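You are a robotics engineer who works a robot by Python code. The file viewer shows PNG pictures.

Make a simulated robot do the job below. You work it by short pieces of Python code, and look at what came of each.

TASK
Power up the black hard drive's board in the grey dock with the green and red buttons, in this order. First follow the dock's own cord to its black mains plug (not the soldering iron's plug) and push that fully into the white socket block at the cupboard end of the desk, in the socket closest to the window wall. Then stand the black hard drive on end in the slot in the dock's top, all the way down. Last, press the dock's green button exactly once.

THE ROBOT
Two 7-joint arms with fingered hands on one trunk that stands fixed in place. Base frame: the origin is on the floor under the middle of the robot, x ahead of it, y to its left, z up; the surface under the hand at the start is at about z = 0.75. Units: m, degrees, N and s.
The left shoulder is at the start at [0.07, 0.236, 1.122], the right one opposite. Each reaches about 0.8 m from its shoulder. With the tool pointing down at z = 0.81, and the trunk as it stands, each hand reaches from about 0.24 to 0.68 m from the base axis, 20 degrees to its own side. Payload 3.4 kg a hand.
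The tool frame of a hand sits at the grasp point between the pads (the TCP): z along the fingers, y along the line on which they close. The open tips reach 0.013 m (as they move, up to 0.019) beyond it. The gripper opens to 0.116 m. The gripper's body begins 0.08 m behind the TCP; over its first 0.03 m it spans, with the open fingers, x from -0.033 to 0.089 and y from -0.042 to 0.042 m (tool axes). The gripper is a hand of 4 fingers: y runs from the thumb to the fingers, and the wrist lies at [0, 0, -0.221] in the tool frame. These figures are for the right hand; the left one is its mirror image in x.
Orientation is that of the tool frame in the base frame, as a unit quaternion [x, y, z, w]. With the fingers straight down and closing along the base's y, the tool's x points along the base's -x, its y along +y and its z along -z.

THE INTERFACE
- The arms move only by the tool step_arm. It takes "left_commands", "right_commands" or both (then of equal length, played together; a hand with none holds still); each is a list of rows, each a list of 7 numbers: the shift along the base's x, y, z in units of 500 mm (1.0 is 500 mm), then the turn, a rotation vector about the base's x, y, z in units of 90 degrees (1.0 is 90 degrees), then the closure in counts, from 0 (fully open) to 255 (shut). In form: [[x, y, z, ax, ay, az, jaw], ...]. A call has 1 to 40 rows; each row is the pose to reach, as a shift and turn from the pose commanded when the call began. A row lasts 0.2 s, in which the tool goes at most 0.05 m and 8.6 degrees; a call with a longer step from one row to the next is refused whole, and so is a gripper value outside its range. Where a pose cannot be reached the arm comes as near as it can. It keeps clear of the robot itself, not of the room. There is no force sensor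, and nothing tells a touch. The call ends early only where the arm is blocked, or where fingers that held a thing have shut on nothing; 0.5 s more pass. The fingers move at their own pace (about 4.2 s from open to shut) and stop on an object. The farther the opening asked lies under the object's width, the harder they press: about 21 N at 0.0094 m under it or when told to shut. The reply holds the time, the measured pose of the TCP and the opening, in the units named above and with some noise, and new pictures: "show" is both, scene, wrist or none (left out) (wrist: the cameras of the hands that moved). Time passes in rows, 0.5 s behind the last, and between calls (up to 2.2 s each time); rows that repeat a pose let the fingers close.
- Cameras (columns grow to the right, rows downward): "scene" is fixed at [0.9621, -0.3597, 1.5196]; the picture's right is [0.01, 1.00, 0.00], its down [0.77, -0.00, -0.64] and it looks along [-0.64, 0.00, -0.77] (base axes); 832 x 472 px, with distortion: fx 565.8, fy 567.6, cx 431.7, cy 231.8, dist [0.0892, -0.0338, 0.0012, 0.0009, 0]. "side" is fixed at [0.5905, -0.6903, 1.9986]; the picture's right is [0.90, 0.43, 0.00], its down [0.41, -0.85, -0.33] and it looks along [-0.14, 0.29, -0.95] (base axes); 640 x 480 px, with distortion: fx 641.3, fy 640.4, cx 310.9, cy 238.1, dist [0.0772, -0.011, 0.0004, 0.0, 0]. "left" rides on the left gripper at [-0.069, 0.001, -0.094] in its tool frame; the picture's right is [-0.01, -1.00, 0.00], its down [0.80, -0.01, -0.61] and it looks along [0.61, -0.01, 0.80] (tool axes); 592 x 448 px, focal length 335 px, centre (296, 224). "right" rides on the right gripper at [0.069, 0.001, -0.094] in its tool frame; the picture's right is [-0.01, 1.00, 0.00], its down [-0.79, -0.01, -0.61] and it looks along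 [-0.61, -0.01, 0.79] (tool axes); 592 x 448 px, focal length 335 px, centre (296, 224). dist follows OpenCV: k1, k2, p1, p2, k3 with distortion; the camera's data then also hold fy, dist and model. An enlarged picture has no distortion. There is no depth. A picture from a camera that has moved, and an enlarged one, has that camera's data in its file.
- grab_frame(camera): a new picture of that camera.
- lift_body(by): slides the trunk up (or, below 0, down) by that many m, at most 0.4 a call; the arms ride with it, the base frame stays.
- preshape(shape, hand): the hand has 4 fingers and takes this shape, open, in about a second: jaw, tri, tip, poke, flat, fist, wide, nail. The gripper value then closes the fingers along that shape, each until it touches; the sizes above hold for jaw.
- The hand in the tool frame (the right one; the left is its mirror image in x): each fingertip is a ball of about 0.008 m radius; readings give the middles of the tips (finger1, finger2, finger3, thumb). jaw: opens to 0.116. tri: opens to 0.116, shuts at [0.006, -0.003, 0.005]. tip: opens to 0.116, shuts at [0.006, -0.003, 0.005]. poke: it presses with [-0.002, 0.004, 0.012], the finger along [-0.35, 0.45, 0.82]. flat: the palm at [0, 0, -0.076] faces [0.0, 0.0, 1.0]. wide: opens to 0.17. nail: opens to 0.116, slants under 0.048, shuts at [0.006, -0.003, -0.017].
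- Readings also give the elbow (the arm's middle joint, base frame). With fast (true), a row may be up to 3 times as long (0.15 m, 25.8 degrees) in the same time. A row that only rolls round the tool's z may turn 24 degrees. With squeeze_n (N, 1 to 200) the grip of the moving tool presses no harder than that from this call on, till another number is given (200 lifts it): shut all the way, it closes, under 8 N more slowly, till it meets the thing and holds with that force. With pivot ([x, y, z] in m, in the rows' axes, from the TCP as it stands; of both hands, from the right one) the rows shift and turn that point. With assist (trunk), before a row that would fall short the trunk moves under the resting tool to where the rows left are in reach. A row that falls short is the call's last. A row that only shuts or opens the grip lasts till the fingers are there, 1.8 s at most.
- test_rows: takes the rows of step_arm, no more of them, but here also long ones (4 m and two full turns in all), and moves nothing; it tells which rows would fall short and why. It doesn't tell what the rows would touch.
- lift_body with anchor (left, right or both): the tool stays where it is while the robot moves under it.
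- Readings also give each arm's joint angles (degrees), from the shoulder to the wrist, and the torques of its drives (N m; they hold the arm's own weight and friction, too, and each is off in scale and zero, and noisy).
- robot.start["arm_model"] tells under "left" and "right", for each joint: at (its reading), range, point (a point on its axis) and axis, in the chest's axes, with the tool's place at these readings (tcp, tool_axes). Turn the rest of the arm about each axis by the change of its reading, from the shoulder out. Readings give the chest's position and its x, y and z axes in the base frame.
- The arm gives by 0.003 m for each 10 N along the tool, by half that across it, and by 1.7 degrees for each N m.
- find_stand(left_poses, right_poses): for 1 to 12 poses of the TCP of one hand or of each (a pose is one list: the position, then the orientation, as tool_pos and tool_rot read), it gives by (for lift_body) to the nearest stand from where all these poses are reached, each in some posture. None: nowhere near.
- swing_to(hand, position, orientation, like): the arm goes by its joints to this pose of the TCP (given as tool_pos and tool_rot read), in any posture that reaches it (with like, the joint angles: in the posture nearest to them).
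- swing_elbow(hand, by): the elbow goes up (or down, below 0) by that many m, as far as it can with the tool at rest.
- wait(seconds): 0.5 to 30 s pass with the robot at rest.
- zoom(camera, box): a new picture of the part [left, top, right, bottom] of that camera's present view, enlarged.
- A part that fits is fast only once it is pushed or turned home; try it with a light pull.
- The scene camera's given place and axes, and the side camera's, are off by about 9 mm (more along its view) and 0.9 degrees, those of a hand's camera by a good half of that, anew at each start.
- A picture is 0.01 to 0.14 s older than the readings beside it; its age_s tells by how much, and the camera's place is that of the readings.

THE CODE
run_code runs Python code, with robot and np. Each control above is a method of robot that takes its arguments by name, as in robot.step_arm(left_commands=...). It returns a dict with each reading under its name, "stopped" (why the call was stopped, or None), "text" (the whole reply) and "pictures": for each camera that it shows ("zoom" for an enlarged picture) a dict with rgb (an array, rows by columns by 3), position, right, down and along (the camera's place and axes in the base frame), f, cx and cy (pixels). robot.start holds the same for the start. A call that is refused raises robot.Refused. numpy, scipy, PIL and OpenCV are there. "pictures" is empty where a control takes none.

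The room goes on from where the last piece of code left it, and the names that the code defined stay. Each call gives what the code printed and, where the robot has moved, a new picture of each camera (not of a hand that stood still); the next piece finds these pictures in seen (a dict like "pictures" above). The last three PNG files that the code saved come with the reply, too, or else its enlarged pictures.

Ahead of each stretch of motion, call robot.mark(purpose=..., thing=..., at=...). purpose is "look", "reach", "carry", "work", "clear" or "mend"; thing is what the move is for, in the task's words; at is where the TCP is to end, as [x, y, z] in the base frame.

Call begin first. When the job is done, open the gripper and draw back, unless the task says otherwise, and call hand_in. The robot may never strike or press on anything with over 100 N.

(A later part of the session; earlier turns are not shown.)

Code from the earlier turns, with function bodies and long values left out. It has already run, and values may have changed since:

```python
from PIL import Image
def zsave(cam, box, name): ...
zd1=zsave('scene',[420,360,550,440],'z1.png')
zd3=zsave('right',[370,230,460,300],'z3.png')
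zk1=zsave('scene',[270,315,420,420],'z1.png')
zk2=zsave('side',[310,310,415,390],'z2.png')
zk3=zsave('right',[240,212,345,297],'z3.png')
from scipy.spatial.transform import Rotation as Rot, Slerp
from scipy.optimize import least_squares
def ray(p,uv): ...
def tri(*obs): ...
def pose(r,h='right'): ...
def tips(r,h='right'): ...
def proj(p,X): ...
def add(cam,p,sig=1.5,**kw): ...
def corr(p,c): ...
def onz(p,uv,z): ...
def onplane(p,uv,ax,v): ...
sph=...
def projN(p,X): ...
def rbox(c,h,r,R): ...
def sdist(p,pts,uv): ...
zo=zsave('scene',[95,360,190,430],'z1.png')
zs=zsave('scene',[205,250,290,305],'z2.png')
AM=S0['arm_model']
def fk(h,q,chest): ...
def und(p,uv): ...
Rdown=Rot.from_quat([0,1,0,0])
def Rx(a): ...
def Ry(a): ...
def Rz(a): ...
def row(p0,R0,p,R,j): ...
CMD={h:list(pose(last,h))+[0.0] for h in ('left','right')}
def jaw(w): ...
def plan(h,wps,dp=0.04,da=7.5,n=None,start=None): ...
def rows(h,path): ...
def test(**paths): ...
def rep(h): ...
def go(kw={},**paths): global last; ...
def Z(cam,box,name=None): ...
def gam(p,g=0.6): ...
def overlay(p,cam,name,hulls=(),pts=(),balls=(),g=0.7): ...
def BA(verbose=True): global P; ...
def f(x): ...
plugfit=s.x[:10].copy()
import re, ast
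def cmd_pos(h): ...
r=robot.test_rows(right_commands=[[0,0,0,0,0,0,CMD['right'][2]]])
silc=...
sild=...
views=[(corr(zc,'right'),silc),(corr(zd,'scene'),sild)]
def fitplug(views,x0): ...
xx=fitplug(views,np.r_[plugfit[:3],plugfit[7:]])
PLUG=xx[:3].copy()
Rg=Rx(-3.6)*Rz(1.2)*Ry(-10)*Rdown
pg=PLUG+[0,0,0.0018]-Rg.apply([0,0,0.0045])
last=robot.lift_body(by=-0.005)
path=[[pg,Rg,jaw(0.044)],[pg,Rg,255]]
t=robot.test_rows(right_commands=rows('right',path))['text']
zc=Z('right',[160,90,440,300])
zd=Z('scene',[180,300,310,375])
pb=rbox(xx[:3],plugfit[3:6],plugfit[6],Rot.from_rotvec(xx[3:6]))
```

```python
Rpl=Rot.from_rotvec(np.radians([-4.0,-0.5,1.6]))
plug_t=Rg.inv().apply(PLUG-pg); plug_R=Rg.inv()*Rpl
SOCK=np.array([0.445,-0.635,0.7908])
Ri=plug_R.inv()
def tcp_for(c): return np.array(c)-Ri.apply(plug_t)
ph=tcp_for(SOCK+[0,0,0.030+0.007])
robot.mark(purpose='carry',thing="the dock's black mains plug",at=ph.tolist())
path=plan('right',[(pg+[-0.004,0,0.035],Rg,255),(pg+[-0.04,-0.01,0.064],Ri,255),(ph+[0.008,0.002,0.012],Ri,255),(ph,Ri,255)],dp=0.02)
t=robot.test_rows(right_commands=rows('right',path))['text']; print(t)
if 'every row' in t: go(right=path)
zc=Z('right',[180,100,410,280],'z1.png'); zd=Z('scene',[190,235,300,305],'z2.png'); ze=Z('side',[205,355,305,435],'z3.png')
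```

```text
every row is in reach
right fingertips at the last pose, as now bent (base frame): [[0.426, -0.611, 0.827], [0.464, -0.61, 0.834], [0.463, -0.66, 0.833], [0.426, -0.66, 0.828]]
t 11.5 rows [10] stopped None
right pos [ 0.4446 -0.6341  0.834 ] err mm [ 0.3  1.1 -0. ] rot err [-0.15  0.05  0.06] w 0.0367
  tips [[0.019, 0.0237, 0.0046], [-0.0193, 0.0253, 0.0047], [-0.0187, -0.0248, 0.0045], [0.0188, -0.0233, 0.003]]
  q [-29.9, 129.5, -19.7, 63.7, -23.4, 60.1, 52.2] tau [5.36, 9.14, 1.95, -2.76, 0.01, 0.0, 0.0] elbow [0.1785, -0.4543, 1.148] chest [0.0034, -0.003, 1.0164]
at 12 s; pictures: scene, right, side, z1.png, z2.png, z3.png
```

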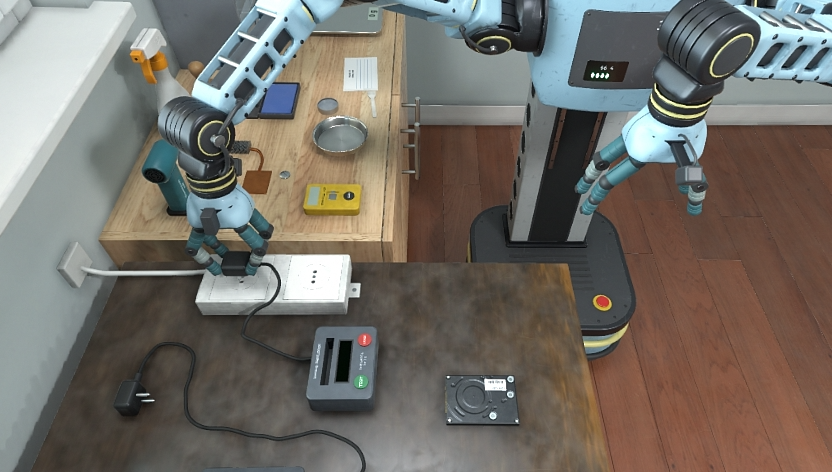

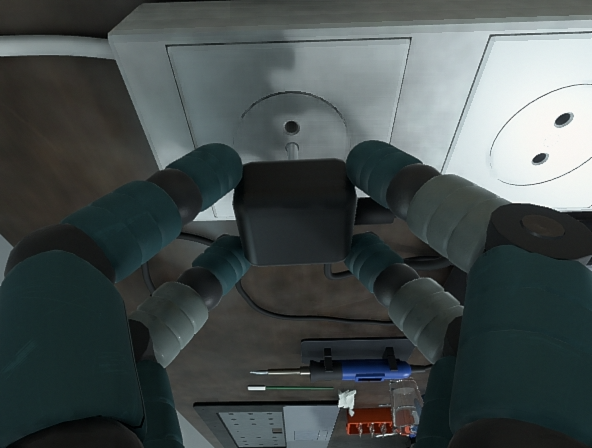

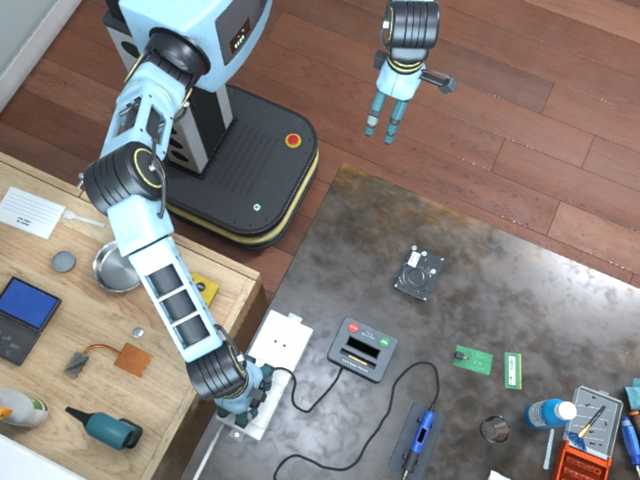

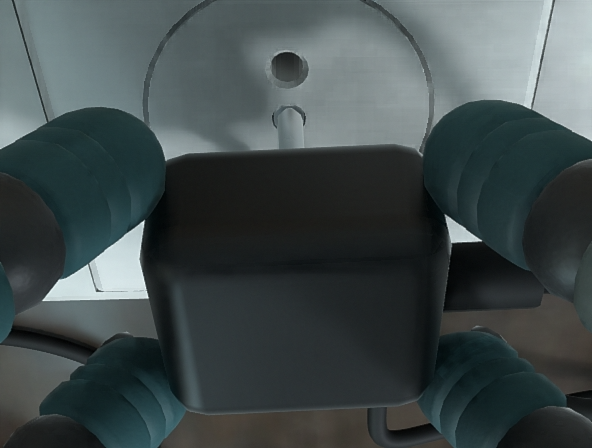

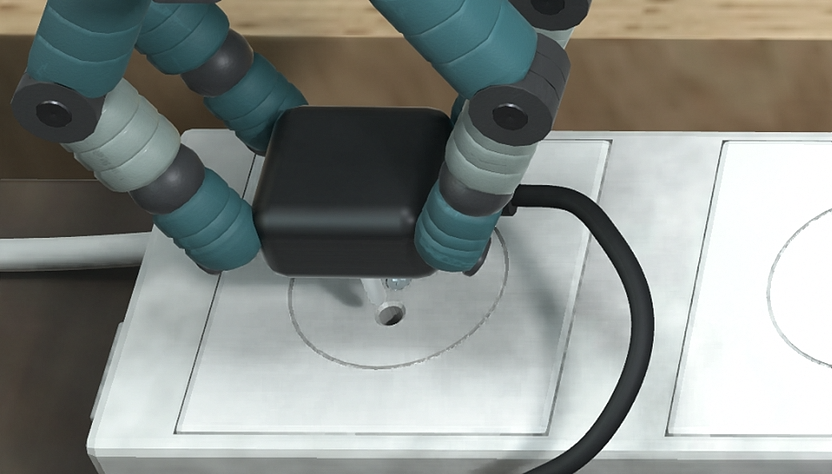

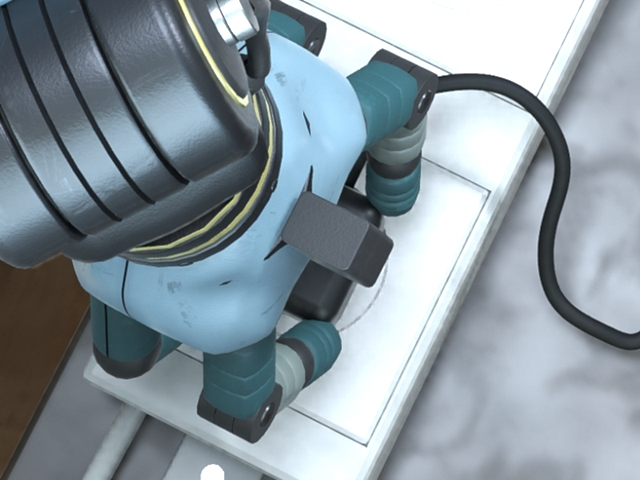

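```python
zc2=Z('right',[243,100,343,175]); zd2=Z('scene',[205,245,275,290]); zc3=Z('right',[492,100,592,175],'z3.png')
def crop(p,box,k,name,g=1.0):
    im=Image.fromarray(gam(p,g)).crop(box); im.resize((im.width*k,im.height*k),Image.BICUBIC).save(name)
Image.fromarray(gam(zc2,0.8)).save('z1.png'); Image.fromarray(gam(zd2,2.0)).save('z2.png')
for c in (corr(zc2,'right'),corr(zd2,'scene')):
    print([proj(c,P[n]).round(1) for n in ('h0','hc','h1')],[proj(c,P[n]+[0,0,0.009]).round(1) for n in ('h0','h1')], c['f']*0.002/((P['hc']-c['position'])@c['along']))
```

```text
[array([286. , 178.8]), array([292.3, 297.7]), array([295.4, 400.7])] [array([285.8, 252.1]), array([295.7, 476.4])] 27.6268240518467
[array([457.1, 280.6]), array([444. , 330.6]), array([430.6, 385.2])] [array([442.6, 244.9]), array([415.7, 349.7])] 13.490377927344971
at 12 s; pictures: z3.png, z1.png, z2.png
```

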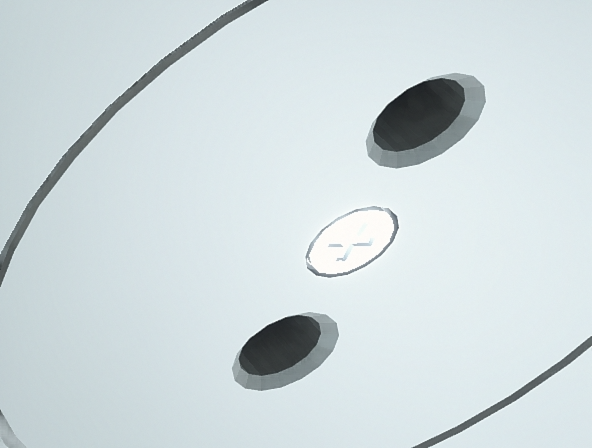

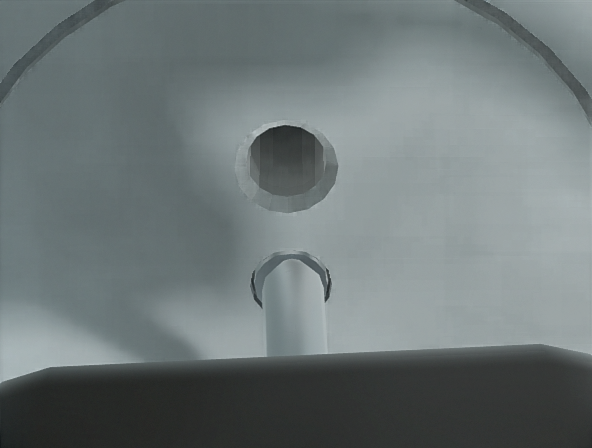

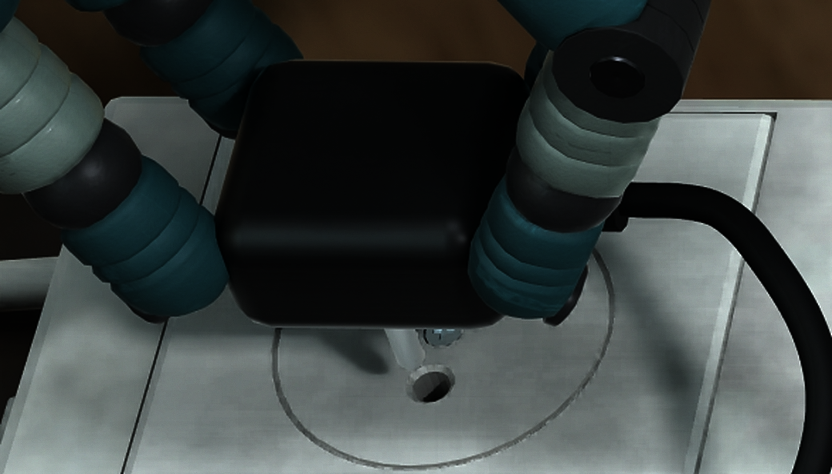

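```python
add('right',zc2,2,h0=(286.5,166.5),hc=(291,285))
add('right',zc3,2,g0=(426,120.5),g1=(285.5,351))
BA(False); print(P['h0'],P['h1'],P['hc'],P['s00'],P['s11'])
def anchor(p,cam,obs):
    c=corr(p,cam)
    def f(x):
        cc=corr(c,x); return np.concatenate([(proj(dict(cc,f=q['f'],cx=q['cx'],cy=q['cy']),P[n])-uv)/1.5 for q,n,uv in obs]+[x/np.array([.0008]*3+[.0015]*3)])
    x=least_squares(f,np.zeros(6),x_scale=0.001).x; print('anchor',x); cc=corr(c,x)
    return lambda q: dict(cc,f=q['f'],cx=q['cx'],cy=q['cy'],rgb=q['rgb'])
AR=anchor(zc2,'right',[(zc2,'h0',(286.5,166.5)),(zc2,'hc',(291,285)),(zc3,'g0',(426,120.5)),(zc3,'g1',(285.5,351))])
AS=anchor(zd2,'scene',[(zd2,'h1',(430.5,384.5))])
silc=[(190,153),(250,150),(320,147),(392,144),(417,151),(450,250),(444,320),(436,378),(425,400),(400,408),(330,410),(260,413),(205,414),(180,406),(160,345),(141,262),(146,222),(167,161)]
sild=[(280,60),(380,61),(490,62),(515,70),(255,72),(232,160),(216,235),(232,298),(252,322),(280,327),(380,327),(470,327),(495,321)]
views=[(AR(zc),silc),(AS(zd2),sild)]
def f(x):
    R=Rot.from_rotvec(x[3:6]); pts=rbox(x[:3],x[6:9],x[9],R)
    o=[sdist(c,pts,u)/1.5 for c,u in views]
    o.append((proj(AR(zc2),x[:3]+R.apply([-0.0095,0,-x[10]]))-(294,288))/3)
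    o.append((proj(AS(zd2),x[:3]+R.apply([0.0095,0,-x[10]]))-(410,354))/2)
    o+= [x[3:6]/0.1,(x[6:10]-plugfit[3:7])/0.0004,[(x[10]-0.0275)/0.001]]
    return np.concatenate(o)
s=least_squares(f,np.r_[SOCK+[0,0,0.037],0,0,0,plugfit[3:7],0.0275],x_scale=0.001); x=s.x
sd_=np.sqrt(np.diag(np.linalg.inv(s.jac.T@s.jac)))
print(x,np.degrees(x[3:6]),np.degrees(sd_[3:6]),np.abs(s.fun).max())
R=Rot.from_rotvec(x[3:6])
print('pin-hole mm',1000*(x[:3]+R.apply([-0.0095,0,-0.03])-P['h0']),1000*(x[:3]+R.apply([0.0095,0,-0.03])-P['h1']))
pb=rbox(x[:3],x[6:9],x[9],R)
pins=[np.vstack([x[:3]+R.apply([sx,0,z])+0.002*sph for z in(-0.011,-x[10])]) for sx in(-0.0095,0.0095)]
overlay(AR(zc),np.zeros(6),'z1.png',[pb]+pins); overlay(AS(zd2),np.zeros(6),'z2.png',[pb]+pins)
```

```text
cost 18.6 109 {'scene': array([ 0.0077,  0.0003, -0.0032,  0.0069,  0.009 , -0.0098]), 'side': array([-0.0007, -0.0067, -0.0047, -0.001 ,  0.    ,  0.0004]), 'right': array([-0.0006, -0.0017,  0.0033,  0.0008, -0.0053,  0.0081])}
[]
[ 0.4354 -0.6351  0.7903] [ 0.4544 -0.6351  0.7904] [ 0.4448 -0.6351  0.7906] [ 0.5536 -0.4929  0.7927] [ 0.6253 -0.4815  0.7925]
anchor [-0.0001  0.0002  0.0002 -0.0001  0.0001 -0.0006]
anchor [ 0.      0.      0.     -0.0001  0.     -0.    ]
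[ 0.4475 -0.634   0.8283 -0.023  -0.002   0.0113  0.0175  0.0197  0.0119  0.0051  0.027 ] [-1.3167 -0.1157  0.6486] [0.2664 0.5003 0.2988] 2.5177014754077995
pin-hole mm [2.6982 0.3282 7.9229] [2.6863 0.5218 7.9333]
at 12 s; pictures: z1.png, z2.png
```

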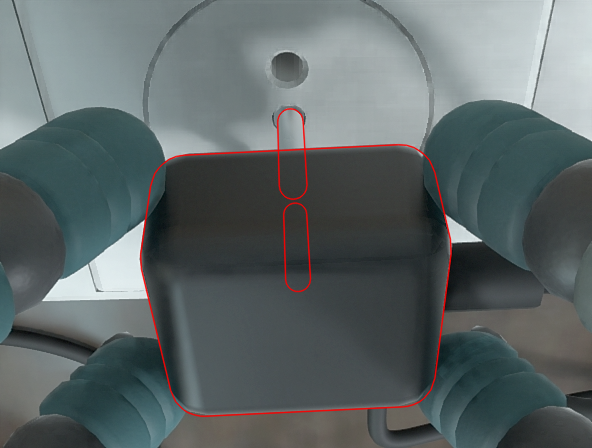

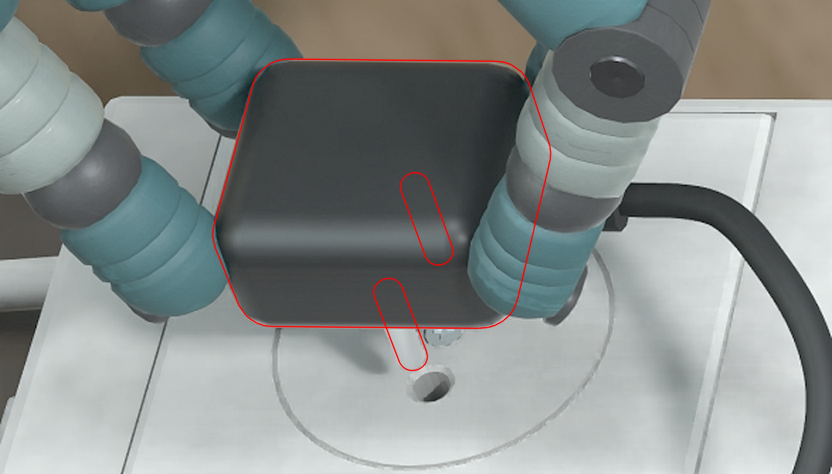

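```python
tipc=x[:3]+R.apply([0,0,-0.03])
dR=Rot.from_rotvec(np.radians([1.2,0.1,-0.6]))
pc,Rc,_=CMD['right']
p1=tipc+dR.apply(pc-tipc)+np.array([-0.0026,-0.0004,-0.0075]); R1=dR*Rc
robot.mark(purpose='carry',thing="the dock's black mains plug",at=p1.tolist())
path=[[p1+[0.001,0,0.005],R1,255],[p1+[0,0,0.002],R1,255],[p1,R1,255]]
go(right=path)
zc2=Z('right',[243,100,343,175]); zd2=Z('scene',[205,245,275,290])
Image.fromarray(gam(zc2,0.8)).save('z1.png'); Image.fromarray(gam(zd2,1.6)).save('z2.png')
```

```text
t 12.7 rows [3] stopped None
right pos [ 0.4416 -0.6365  0.827 ] err mm [-0.1 -0.2  0.5] rot err [0.08 0.06 0.09] w 0.0364
  tips [[0.019, 0.0237, 0.0046], [-0.0193, 0.0253, 0.0047], [-0.0187, -0.0248, 0.0045], [0.0188, -0.0233, 0.003]]
  q [-31.1, 128.3, -19.1, 62.5, -22.8, 60.8, 51.9] tau [5.55, 9.12, 2.16, -2.99, 0.06, -0.05, 0.04] elbow [0.1783, -0.4572, 1.1426] chest [0.0033, -0.003, 1.0164]
at 13 s; pictures: scene, right, side, z1.png, z2.png
```

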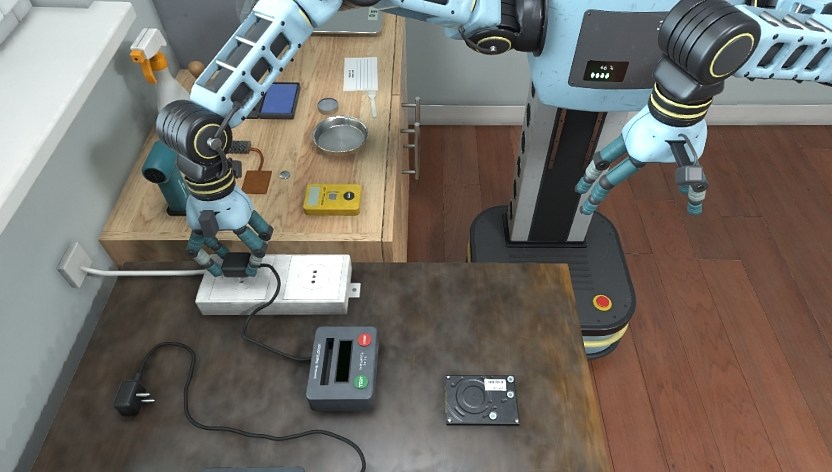

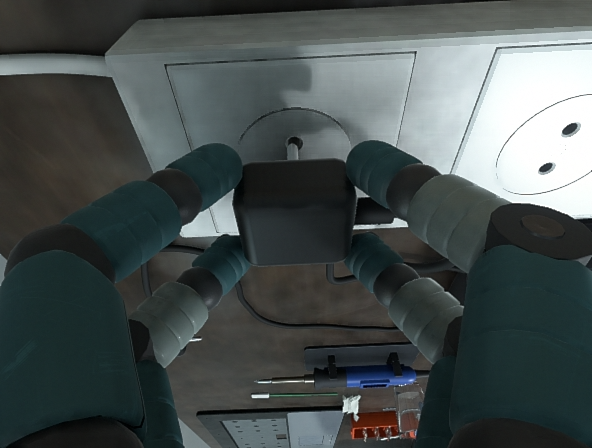

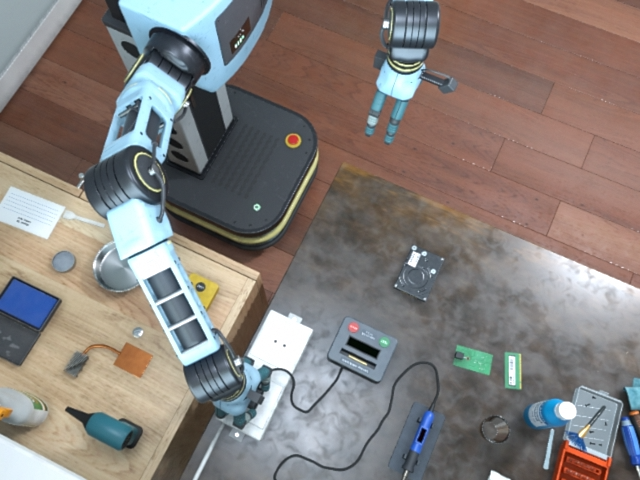

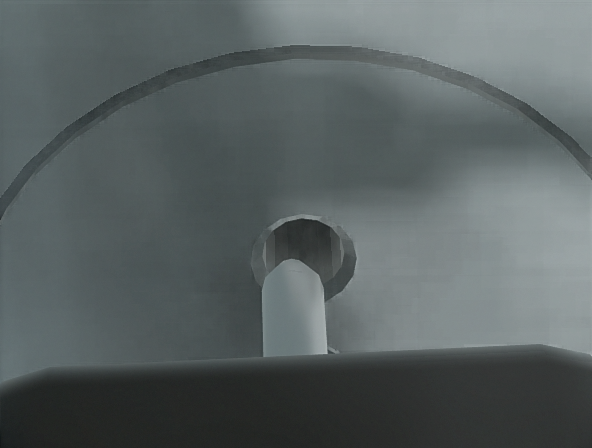

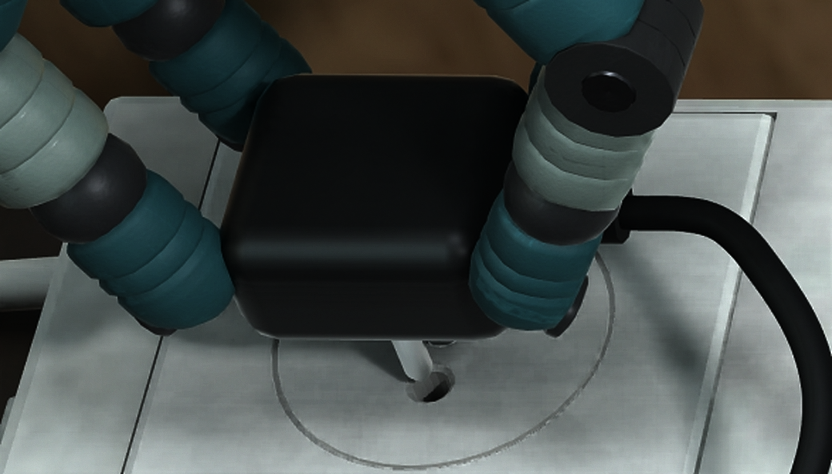

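```python
def jac(h,q):
    ch=np.array(last['chest position']); p,R,_=fk(h,q,ch); J=np.zeros((6,7))
    for i in range(7):
        qq=np.array(q,float); qq[i]+=0.01; p2,R2,_=fk(h,qq,ch)
        J[:3,i]=(p2-p)/np.radians(0.01); J[3:,i]=(R2*R.inv()).as_rotvec()/np.radians(0.01)
    return J
def force(h,ref):
    d=np.array(last[h+'_joint torques'])-np.array(ref[h+'_joint torques'])
    return np.linalg.lstsq(jac(h,last[h+'_joint angles'])[:3].T,d,rcond=None)[0].round(1)
ref=last
p2=p1+[0.0002,0.0008,0]
robot.mark(purpose='work',thing="the dock's black mains plug",at=(p2+[0,0,-0.021]).tolist())
path=[[p2+[0,0,-d],R1,255] for d in (0.0005,0.003,0.007,0.011,0.015,0.018,0.021)]
go(right=path); print('F',force('right',ref))
zc2=Z('right',[180,100,410,280],'z1.png'); zd2=Z('scene',[205,245,275,290],'z2.png')
```

```text
t 14.4 rows [7] stopped None
right pos [ 0.4427 -0.6348  0.813 ] err mm [0.8 0.7 7.5] rot err [-0.38 -0.29  0.05] w 0.0364
  tips [[0.0188, 0.0233, 0.0045], [-0.0193, 0.0253, 0.0047], [-0.0187, -0.0248, 0.0045], [0.0188, -0.0233, 0.003]]
  q [-32.6, 127.3, -18.4, 63.0, -23.0, 58.5, 51.7] tau [1.7, 4.75, 0.78, 0.19, -0.12, 0.44, -0.02] elbow [0.1773, -0.4595, 1.1365] chest [0.0024, -0.0003, 1.0163]
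F [  0.4   0.7 -11.6]
at 14 s; pictures: scene, right, side, z1.png, z2.png
```

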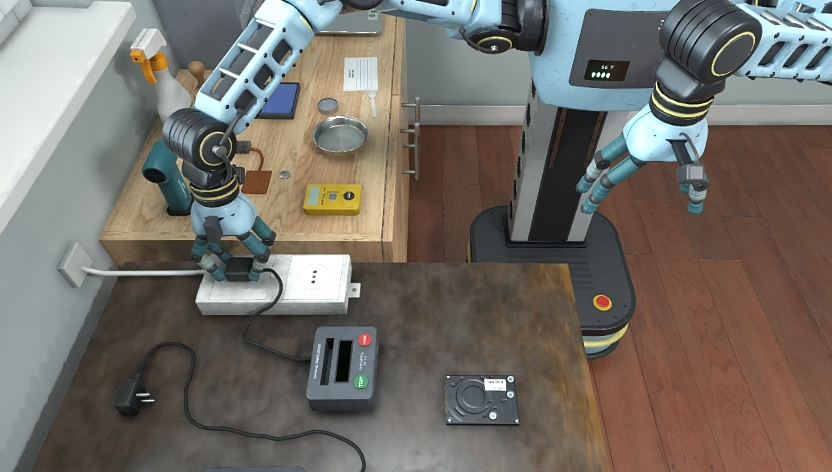

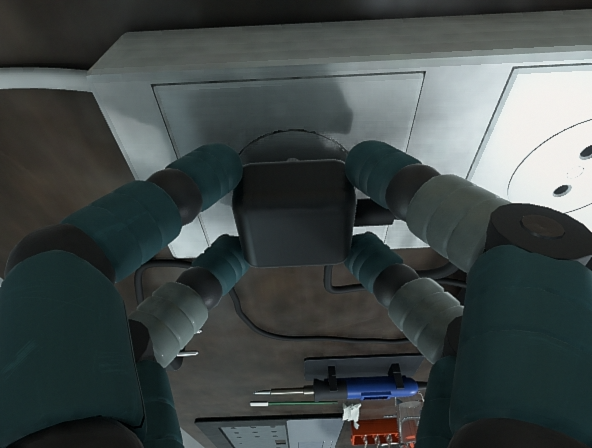

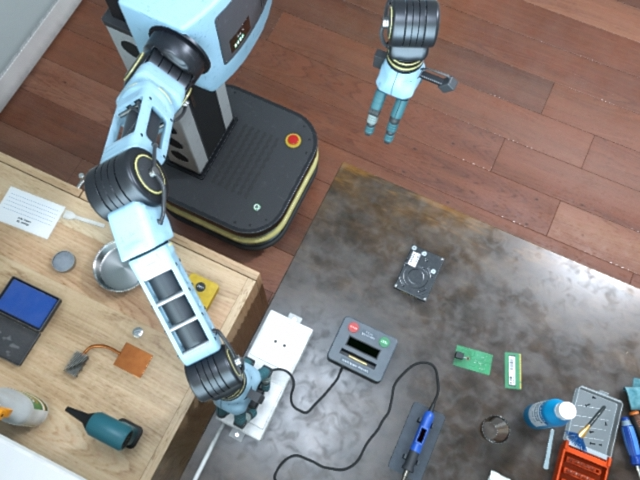

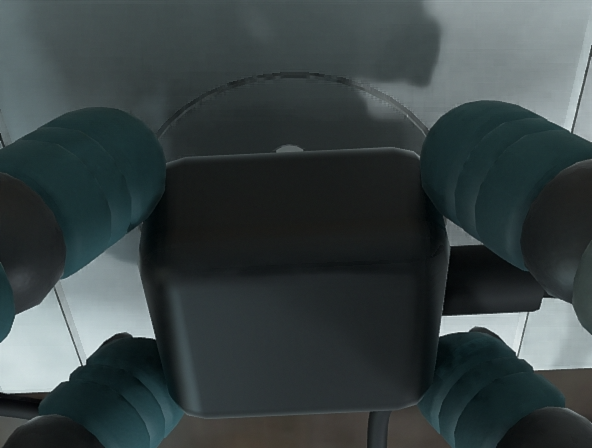

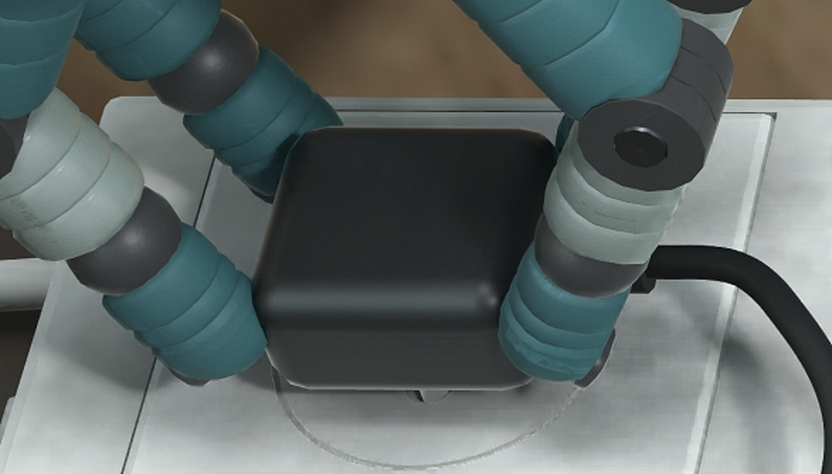

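```python
print(cmd_pos('right'),CMD['right'][0])
cp=cmd_pos('right')
if np.linalg.norm(cp-CMD['right'][0])>0.002: CMD['right'][0]=cp
robot.mark(purpose='work',thing="the dock's black mains plug",at=(p2+[0,0,-0.021]).tolist())
path=[[p2+[0.0003,0.0003,-d],R1,255] for d in (0.024,0.027,0.030,0.032)]
go(right=path); print('F',force('right',ref))
zc2=Z('right',[180,100,410,280],'z1.png'); zd2=Z('scene',[205,245,275,290],'z2.png')
```

```text
[ 0.4416 -0.636   0.8062] [ 0.4419 -0.6355  0.8055]
t 15.5 rows [4] stopped None
right pos [ 0.4411 -0.6338  0.807 ] err mm [-1.1  1.4 12.5] rot err [-0.34 -0.62 -0.41] w 0.0324
  tips [[0.0201, 0.0207, 0.0029], [-0.0184, 0.0221, 0.0033], [-0.019, -0.027, 0.0041], [0.0195, -0.0118, -0.0016]]
  q [-34.1, 126.8, -17.7, 63.0, -22.9, 57.3, 52.1] tau [0.27, 3.49, 0.05, 0.79, -0.44, -0.59, -0.24] elbow [0.1815, -0.4602, 1.1293] chest [-0.0008, 0.0021, 1.0166]
F [  3.5  -2.1 -17.7]
at 16 s; pictures: scene, right, side, z1.png, z2.png
```

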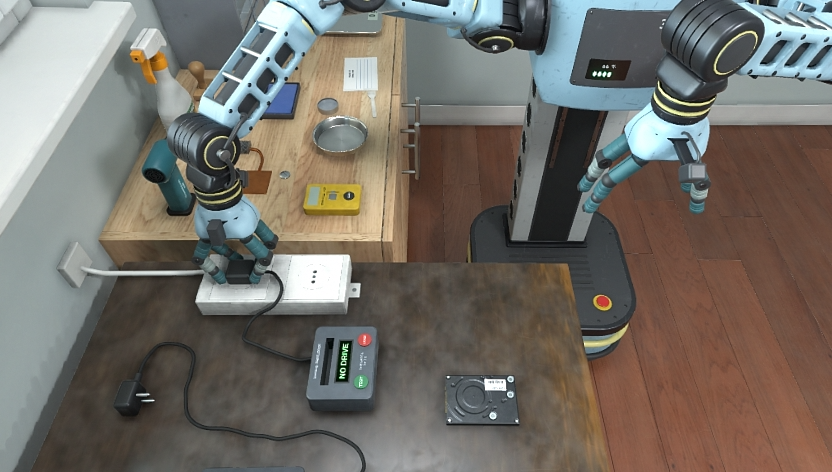

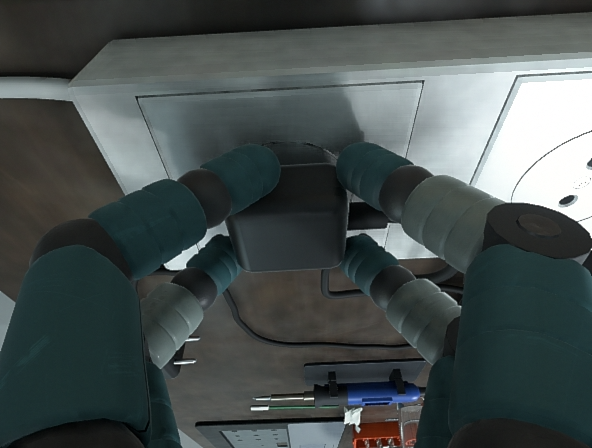

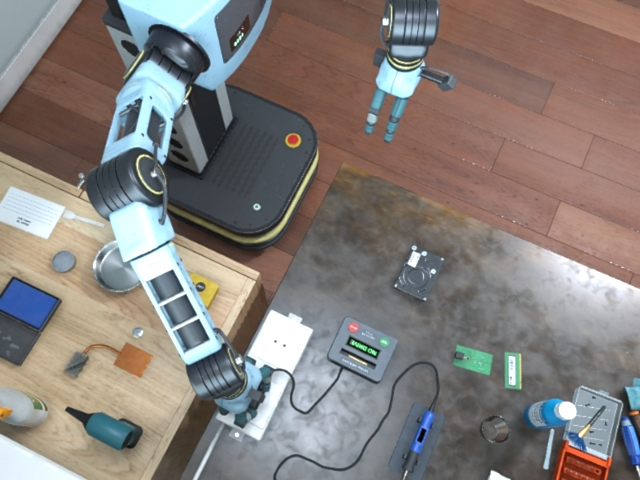

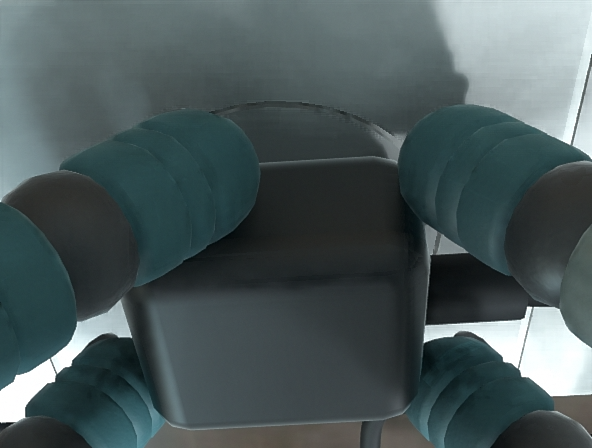

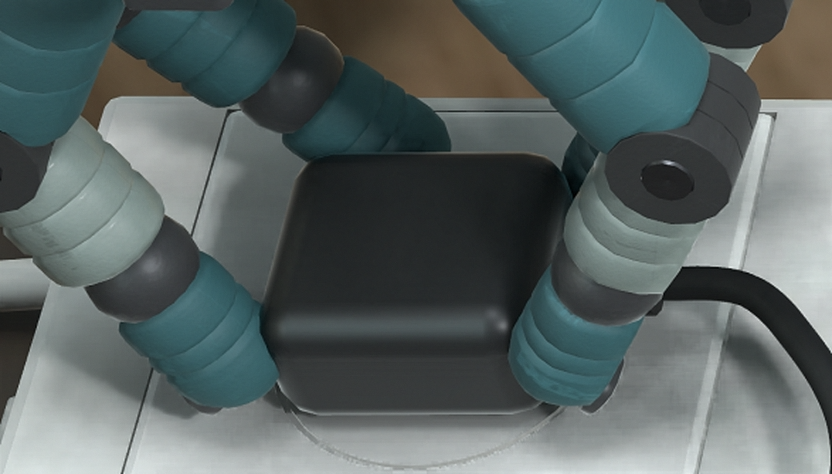

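```python
xh=x.copy()
sild=[(335,153),(430,153),(525,154),(550,161),(307,164),(283,240),(270,290),(287,398),(305,412),(340,414),(420,415),(500,414),(530,409)]
c=corr(zd2,'scene')
def f(z): return sdist(c,rbox(np.array([P['hc'][0],P['hc'][1],z[0]]),xh[6:9],xh[9],Rot.identity()),sild)
s=least_squares(f,[0.80],x_scale=0.001); print('gap mm',1000*(s.x[0]-xh[8]-0.7904),s.fun.round(1))
```

```text
gap mm 0.1914876427218104 [ 0.2  0.6  0.1 -1.3 -1.1 -3.6 -4.6 -0.7 -0.7 -0.8 -0.1 -1.5 -3.8]
at 16 s; pictures: none, as the robot has not moved
```

```python
robot.mark(purpose='work',thing="the dock's black mains plug",at=(p2+[0,0,-0.0165]).tolist())
path=[[p2+[0.0003,0.0003,-d],R1,255] for d in (0.027,0.021,0.018,0.0165)]
go(right=path); print('F',force('right',ref))
zd2=Z('scene',[205,245,275,290],'z2.png')
```

```text
t 16.6 rows [4] stopped None
right pos [ 0.4408 -0.6323  0.807 ] err mm [-1.4  2.9 -3. ] rot err [ 0.12  0.18 -0.36] w 0.0299
  tips [[0.0191, 0.0211, 0.0033], [-0.0192, 0.0223, 0.0033], [-0.019, -0.027, 0.0041], [0.02, -0.011, -0.0001]]
  q [-32.6, 127.3, -18.6, 63.8, -23.0, 58.2, 52.4] tau [7.32, 11.4, 1.76, -5.14, -0.67, -1.19, -0.2] elbow [0.1779, -0.4583, 1.132] chest [0.0029, -0.0019, 1.0148]
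F [ 0.1 -3.8  5.1]
at 17 s; pictures: scene, left, side, z2.png
```

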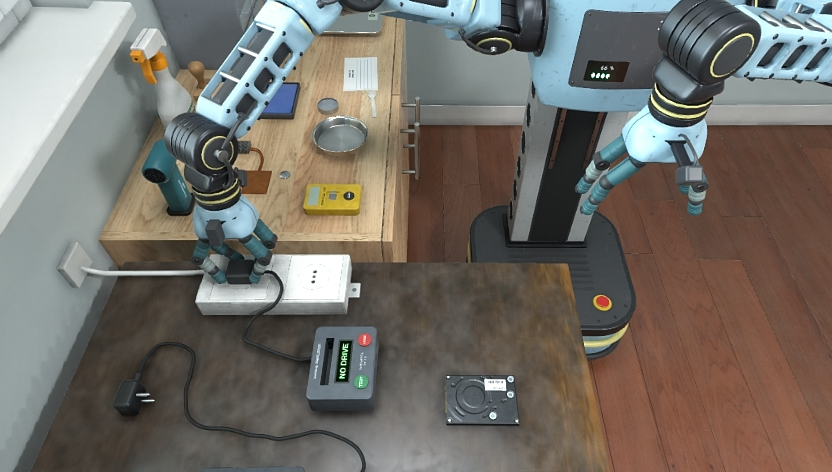

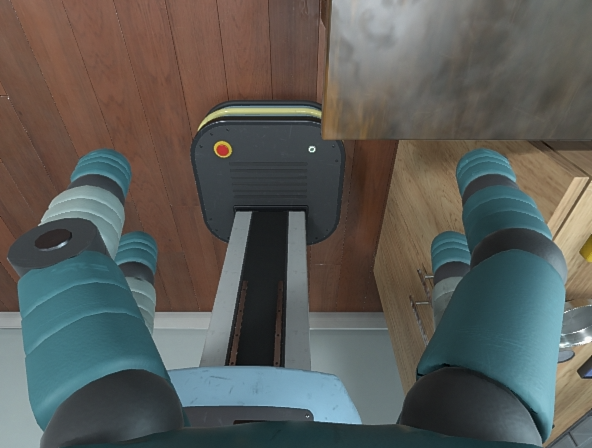

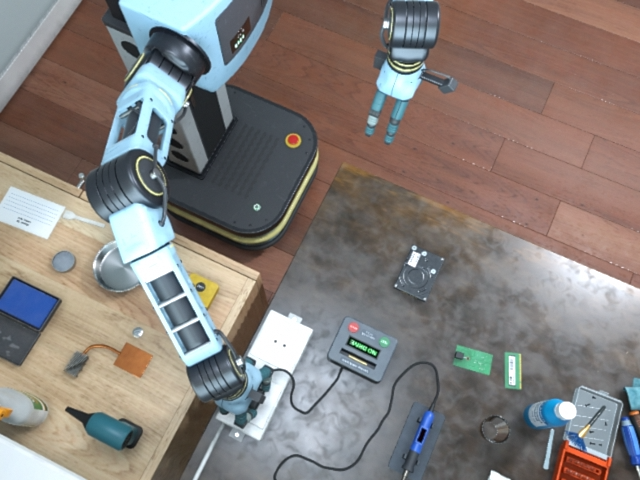

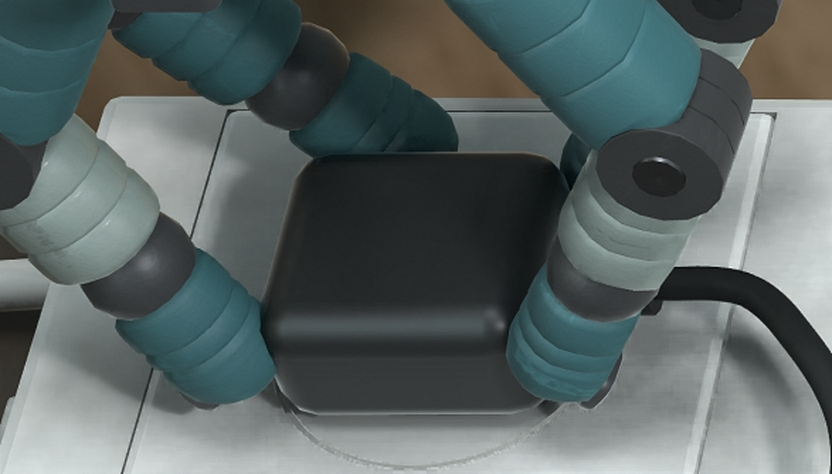

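```python
d1,d2,d3=corr(zd1,'scene'),corr(zd2,'side'),corr(zd3,'right')
zt=np.mean([P[n][2] for n in 'ACDEFG']); print('drive top',zt)
print([onz(d1,u,zt) for u in [(181,94),(592,94),(619,376),(184,375)]])
print('gold',tri((d1,(179,160)),(d2,(177,356)),(d3,(103,160)))[0],tri((d1,(182,314)),(d2,(289,406)),(d3,(84,274)))[0])
k1,k2,k3=corr(zk1,'scene'),corr(zk2,'side'),corr(zk3,'right')
print('floor',onplane(k1,(343,156),0,P['s00'][0]),onplane(k3,(201,289),0,P['s10'][0]))
print('slot gold',[onz(k2,u,0.759) for u in [(237,276),(346,328)]], onz(k3,(222,250),0.759))
print('slot',[P[n] for n in('s00','s01','s10','s11')])
Rp=Rz(90)*Rdown
up=[np.array([0.445,-0.625,0.87]),R1,100]
for via in ([],[[np.array([0.40,-0.45,0.90]),Rz(45)*Rdown,100]],[[np.array([0.36,-0.42,0.86]),Rz(45)*Rdown,100]],[[np.array([0.35,-0.45,0.83]),Rz(45)*Rdown,100],[np.array([0.38,-0.35,0.80]),Rz(70)*Rdown,100]]):
    test(right=[up]+via+[[np.array([0.63,-0.26,0.81]),Rp,100],[np.array([0.63,-0.26,0.764]),Rp,100]])
def ik(h,p,R,q0,w=0.0005):
    ch=np.array([0.003,-0.002,last['chest position'][2]]); lo,hi=np.array(AM[h]['range']).T
    def f(q):
        pp,RR,_=fk(h,q,ch); return np.r_[(pp-p)*100,(RR*R.inv()).as_rotvec()*20,(q-q0)*w]
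    s=least_squares(f,np.clip(q0,lo+2,hi-2),bounds=(lo+1,hi-1)); return s.x.round(1),round(float(np.abs(s.fun[:6]).max()),3),fk(h,s.x,ch)[2][3]
for q0 in ([100,10,-90,45,80,90,0],[100,10,90,45,-80,90,0],[80,0,0,45,0,90,0],[110,5,140,45,-40,80,0],[100,10,90,45,80,-90,0]):
    for z in (0.764,0.88): print(q0,z,ik('right',np.array([0.63,-0.26,z]),Rp,np.array(q0,float)))
```

```text
drive top 0.7597856037783667
[array([ 0.5954, -0.3204,  0.7598]), array([ 0.5951, -0.2213,  0.7598]), array([ 0.6643, -0.2219,  0.7598]), array([ 0.6643, -0.321 ,  0.7598])]
gold [ 0.5862 -0.429   0.9089] [ 0.6097 -0.4238  0.909 ]
floor [ 0.5536 -0.493   0.7587] [ 0.6253 -0.4922  0.7582]
slot gold [array([ 0.5714, -0.4848,  0.759 ]), array([ 0.6096, -0.4847,  0.759 ])] [ 0.6088 -0.4851  0.759 ]
slot [array([ 0.5536, -0.4929,  0.7927]), array([ 0.5535, -0.4816,  0.7927]), array([ 0.6253, -0.4928,  0.7926]), array([ 0.6253, -0.4815,  0.7925])]
right hand would fall short: row 2, 3 (row 2: joint 1, 2 at its end (1 is at the shoulder); short by 0.064 m and 14.0 degrees; another posture of the arm reaches the last pose; with assist the robot looks for a place from which the rows are in reach)
right fingertips at the last pose, as now bent (base frame): [[0.609, -0.279, 0.761], [0.607, -0.241, 0.761], [0.657, -0.241, 0.76], [0.641, -0.28, 0.764]]
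right hand would fall short: row 3, 4 (row 3: joint 1, 2 at its end (1 is at the shoulder); short by 0.051 m and 7.0 degrees; another posture of the arm reaches the last pose; with assist the robot looks for a place from which the rows are in reach)
right fingertips at the last pose, as now bent (base frame): [[0.609, -0.279, 0.761], [0.607, -0.241, 0.761], [0.657, -0.241, 0.76], [0.641, -0.28, 0.764]]
every row is in reach
right fingertips at the last pose, as now bent (base frame): [[0.609, -0.279, 0.761], [0.607, -0.241, 0.761], [0.657, -0.241, 0.76], [0.641, -0.28, 0.764]]
every row is in reach
right fingertips at the last pose, as now bent (base frame): [[0.609, -0.279, 0.761], [0.607, -0.241, 0.761], [0.657, -0.241, 0.76], [0.641, -0.28, 0.764]]
[100, 10, -90, 45, 80, 90, 0] 0.764 (array([ 104.7,   15. , -146. ,   40.9,  -38.8,   71.6,    9.6]), 0.0, array([ 0.3361, -0.2913,  1.06  ]))
[100, 10, -90, 45, 80, 90, 0] 0.88 (array([ 114.4,   13.3, -146. ,   35.9,  -36.2,   85. ,    7.6]), 0.0, array([ 0.3261, -0.2836,  1.1046]))
[100, 10, 90, 45, -80, 90, 0] 0.764 (array([104.7,  -9.9, 146. ,  40.9,  37.5,  71.4, -14.1]), 0.0, array([ 0.3399, -0.205 ,  1.061 ]))
[100, 10, 90, 45, -80, 90, 0] 0.88 (array([114.4,  -8.3, 146. ,  35.9,  34.2,  84.7, -12. ]), 0.0, array([ 0.329 , -0.2123,  1.1058]))
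[80, 0, 0, 45, 0, 90, 0] 0.764 (array([ 83.9,  23.7, -81.5,  40.9, -98.2,  89.7,  16.8]), 0.0, array([ 0.3312, -0.3203,  0.9912]))
[80, 0, 0, 45, 0, 90, 0] 0.88 (array([ 96.2,  21.1, -81.8,  35.9, -95. , 100.7,  14.7]), 0.0, array([ 0.3339, -0.3082,  1.0474]))
[110, 5, 140, 45, -40, 80, 0] 0.764 (array([104.7,  -9.9, 146. ,  40.9,  37.5,  71.4, -14.1]), 0.0, array([ 0.3399, -0.205 ,  1.061 ]))
[110, 5, 140, 45, -40, 80, 0] 0.88 (array([114.4,  -8.3, 146. ,  35.9,  34.2,  84.7, -12. ]), 0.0, array([ 0.329 , -0.2123,  1.1058]))
[100, 10, 90, 45, 80, -90, 0] 0.764 (array([ 99.2, -15.4, 125. ,  40.9,  58.9,  76.6, -19. ]), 0.0, array([ 0.3396, -0.1861,  1.0415]))
[100, 10, 90, 45, 80, -90, 0] 0.88 (array([  83.9,   14.2,  -37.3,   35.8,   42.2, -111.7, -171. ]), 0.0, array([ 0.3408, -0.2863,  1.0088]))
at 17 s; pictures: scene, side
```

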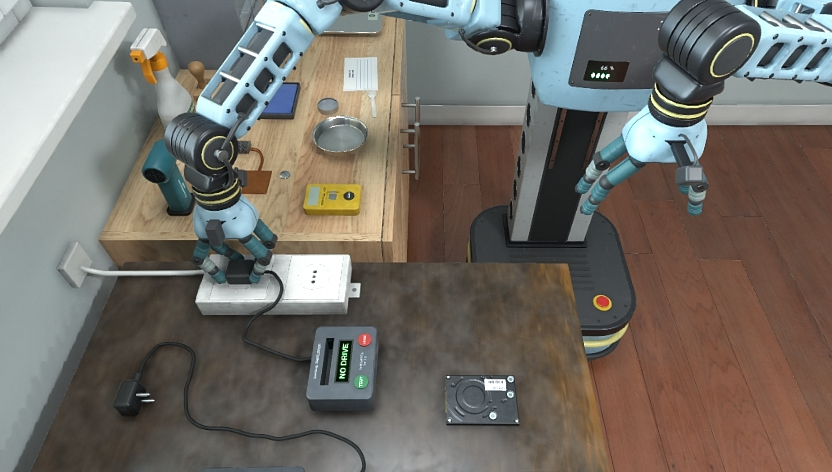

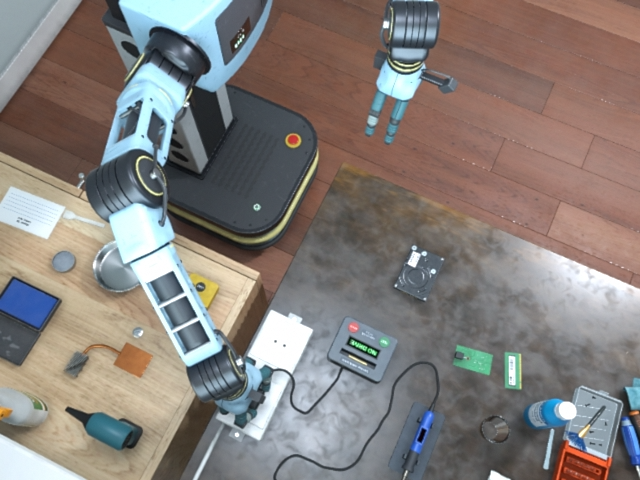

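```python
pc=CMD['right'][0].copy()
pu=np.array([0.432,-0.625,0.868])
robot.mark(purpose='clear',thing="the dock's black mains plug",at=pu.tolist())
pn=pc+[-0.0005,0.001,-0.0015]
path=[[pn,R1,255],[pn,R1,jaw(0.056)]]+plan('right',[(pn+[-0.003,0,0.03],R1,jaw(0.06)),(pu,R1,jaw(0.066))],dp=0.025,start=[pn,R1,jaw(0.056)])
t=robot.test_rows(right_commands=rows('right',path))['text']; print(t)
if 'every row' in t: go(right=path)
zq=Z('scene',[205,245,275,290],'z2.png')
zq2=Z('right',[200,20,400,170],'z1.png')
```

```text
every row is in reach
right fingertips at the last pose, as now bent (base frame): [[0.414, -0.604, 0.863], [0.452, -0.602, 0.869], [0.451, -0.652, 0.867], [0.412, -0.636, 0.865]]
t 20.0 rows [7] stopped None
right pos [ 0.4324 -0.6256  0.868 ] err mm [ 0.4 -0.6  0. ] rot err [-0.04 -0.05  0.08] w 0.0652
  tips [[0.019, 0.0406, 0.006], [-0.0185, 0.0419, 0.0052], [-0.0189, -0.0412, 0.0045], [0.0189, -0.0409, 0.005]]
  q [-22.4, 131.6, -23.4, 66.7, -23.7, 63.8, 53.6] tau [5.14, 9.53, 2.27, -2.67, 0.1, 0.01, 0.05] elbow [0.1584, -0.4483, 1.1694] chest [0.0018, -0.003, 1.0166]
at 20 s; pictures: scene, right, side, z2.png, z1.png
```

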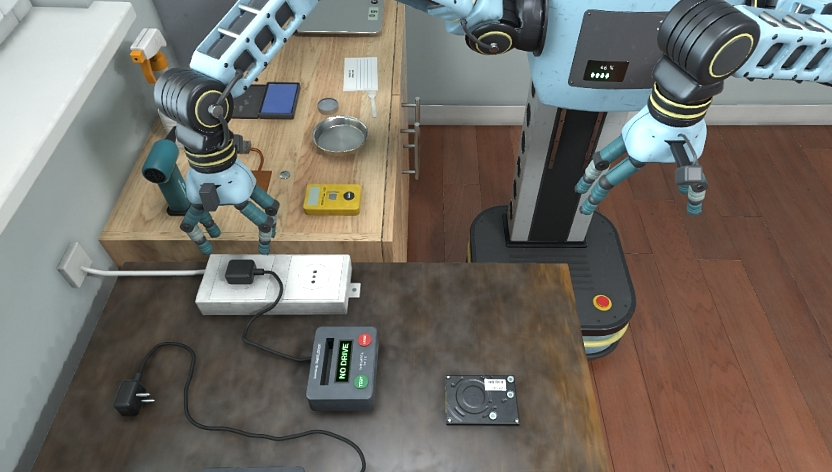

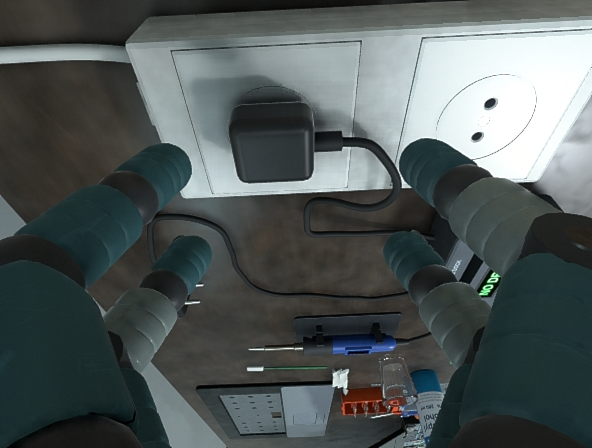

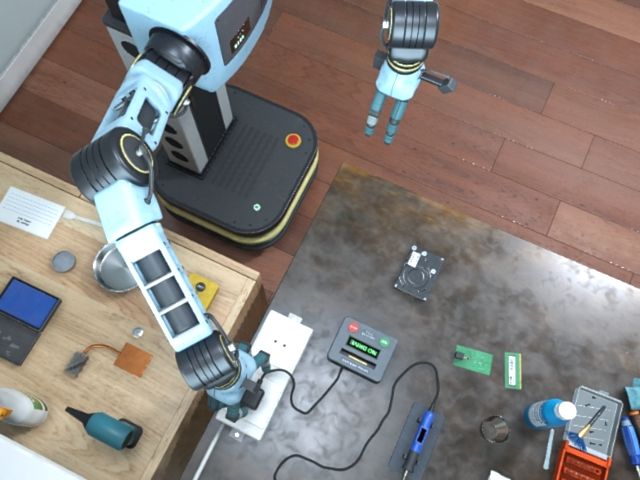

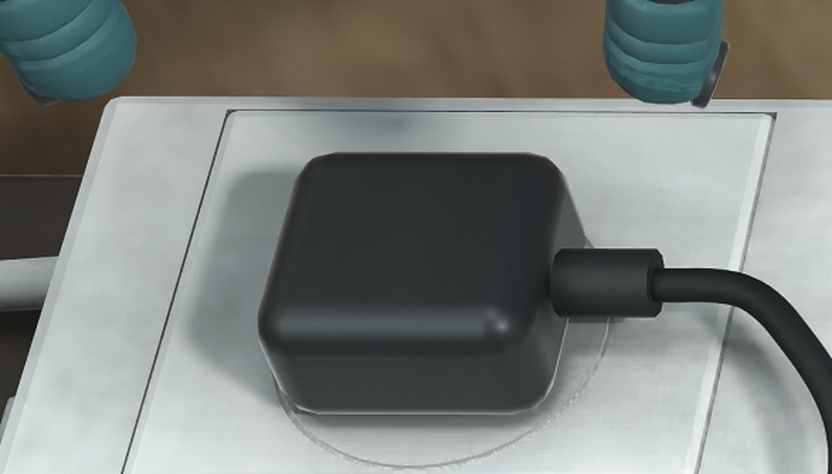

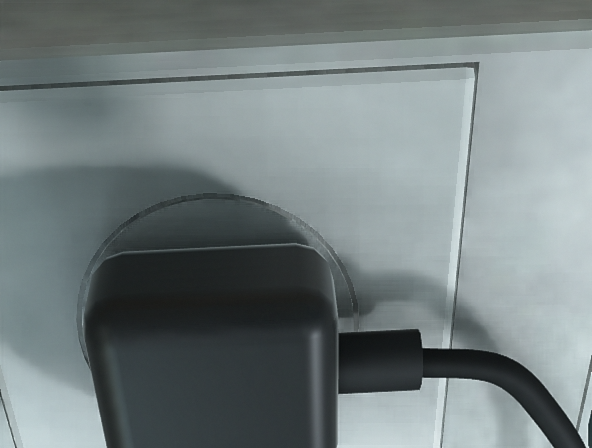

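```python
co=corr(zo,'scene')
silo=[(298,136),(335,134),(372,136),(388,143),(410,172),(436,203),(437,222),(420,282),(400,345),(380,371),(355,376),(310,376),(283,372),(255,345),(229,317),(223,301),(235,266),(260,200),(278,153)]
def f(x):
    R=Rot.from_rotvec(x[3:6])*Rot.from_matrix(np.array([[0,0,1],[-1,0,0],[0,-1,0]]).T)
    o=[sdist(co,rbox(x[:3],x[6:9],x[9],R),silo)/1.5]
    for sx,a,b in((0.0095,(374,236),(460,236)),(-0.0095,(411,275),(493,274))):
        o.append((proj(co,x[:3]+R.apply([sx,0,-x[10]]))-a)/2); o.append((proj(co,x[:3]+R.apply([sx,0,-x[11]]))-b)/2)
    o+=[[(x[2]-x[6]-0.7503)/0.0007],(x[6:10]-xh[6:10])/0.001,x[3:6]/0.1]
    return np.concatenate(o)
s=least_squares(f,np.r_[onz(co,(330,255),0.768),0,0,0,xh[6:10],0.011,0.029],x_scale=0.001); print(s.x,np.abs(s.fun).max())
# height of the near bottom edge over the face, from two views, each anchored on the ring
cs=corr(zs,'scene'); xr=onz(cs,(398,119),0.7904)[0]; print('ring near x',xr,onz(cs,(345,340),0.7904)[0])
L=[]
for p,ring,edge in((zc2,(285,102),(285,160.5)),(zq2,(211,195.5),(212,247))):
    c=corr(p,'right'); sh=xr-onz(c,ring,0.7904)[0]; X=onz(c,edge,0.7904); o,d=ray(c,edge); L.append((X[0]+sh,d[0]/-d[2]))
g=(L[0][0]-L[1][0])/(L[0][1]-L[1][1]); print(L,'edge height',g,'edge x',L[0][0]-g*L[0][1])
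silq=[(335,153),(430,153),(525,154),(550,161),(564,180),(584,240),(307,164),(296,182),(278,245),(258,318),(262,342),(283,398),(305,412),(340,414),(420,414.5),(500,414),(530,410),(548,392),(562,342)]
c=corr(zq,'scene')
def f(z): return sdist(c,rbox(np.array([P['hc'][0],z[1],z[0]]),xh[6:9],xh[9],Rot.identity()),silq)
s2=least_squares(f,[0.80,-0.635],x_scale=0.001); print(s2.x,s2.fun.round(1))
```

```text
[ 0.6293 -0.75    0.7682  0.0025 -0.0003  0.0077  0.0179  0.0198  0.0117  0.0056  0.0117  0.0286] 1.239614894942406
ring near x 0.42002007443326206 0.46916540127444023
[(np.float64(0.42928695706594217), np.float64(0.7558369824967831)), (np.float64(0.4285621713456228), np.float64(0.49840580373003374))] edge height 0.00281545430429805 edge x 0.42715893258022397
[ 0.8026 -0.6352] [-0.3  0.2 -0.3 -1.  -0.9 -1.8 -2.2 -1.7 -1.3 -1.8 -2.8  1.9 -0.7 -0.3 -0.2 -1.1 -2.1 -2.3 -1. ]
at 20 s; pictures: none, as the robot has not moved
```

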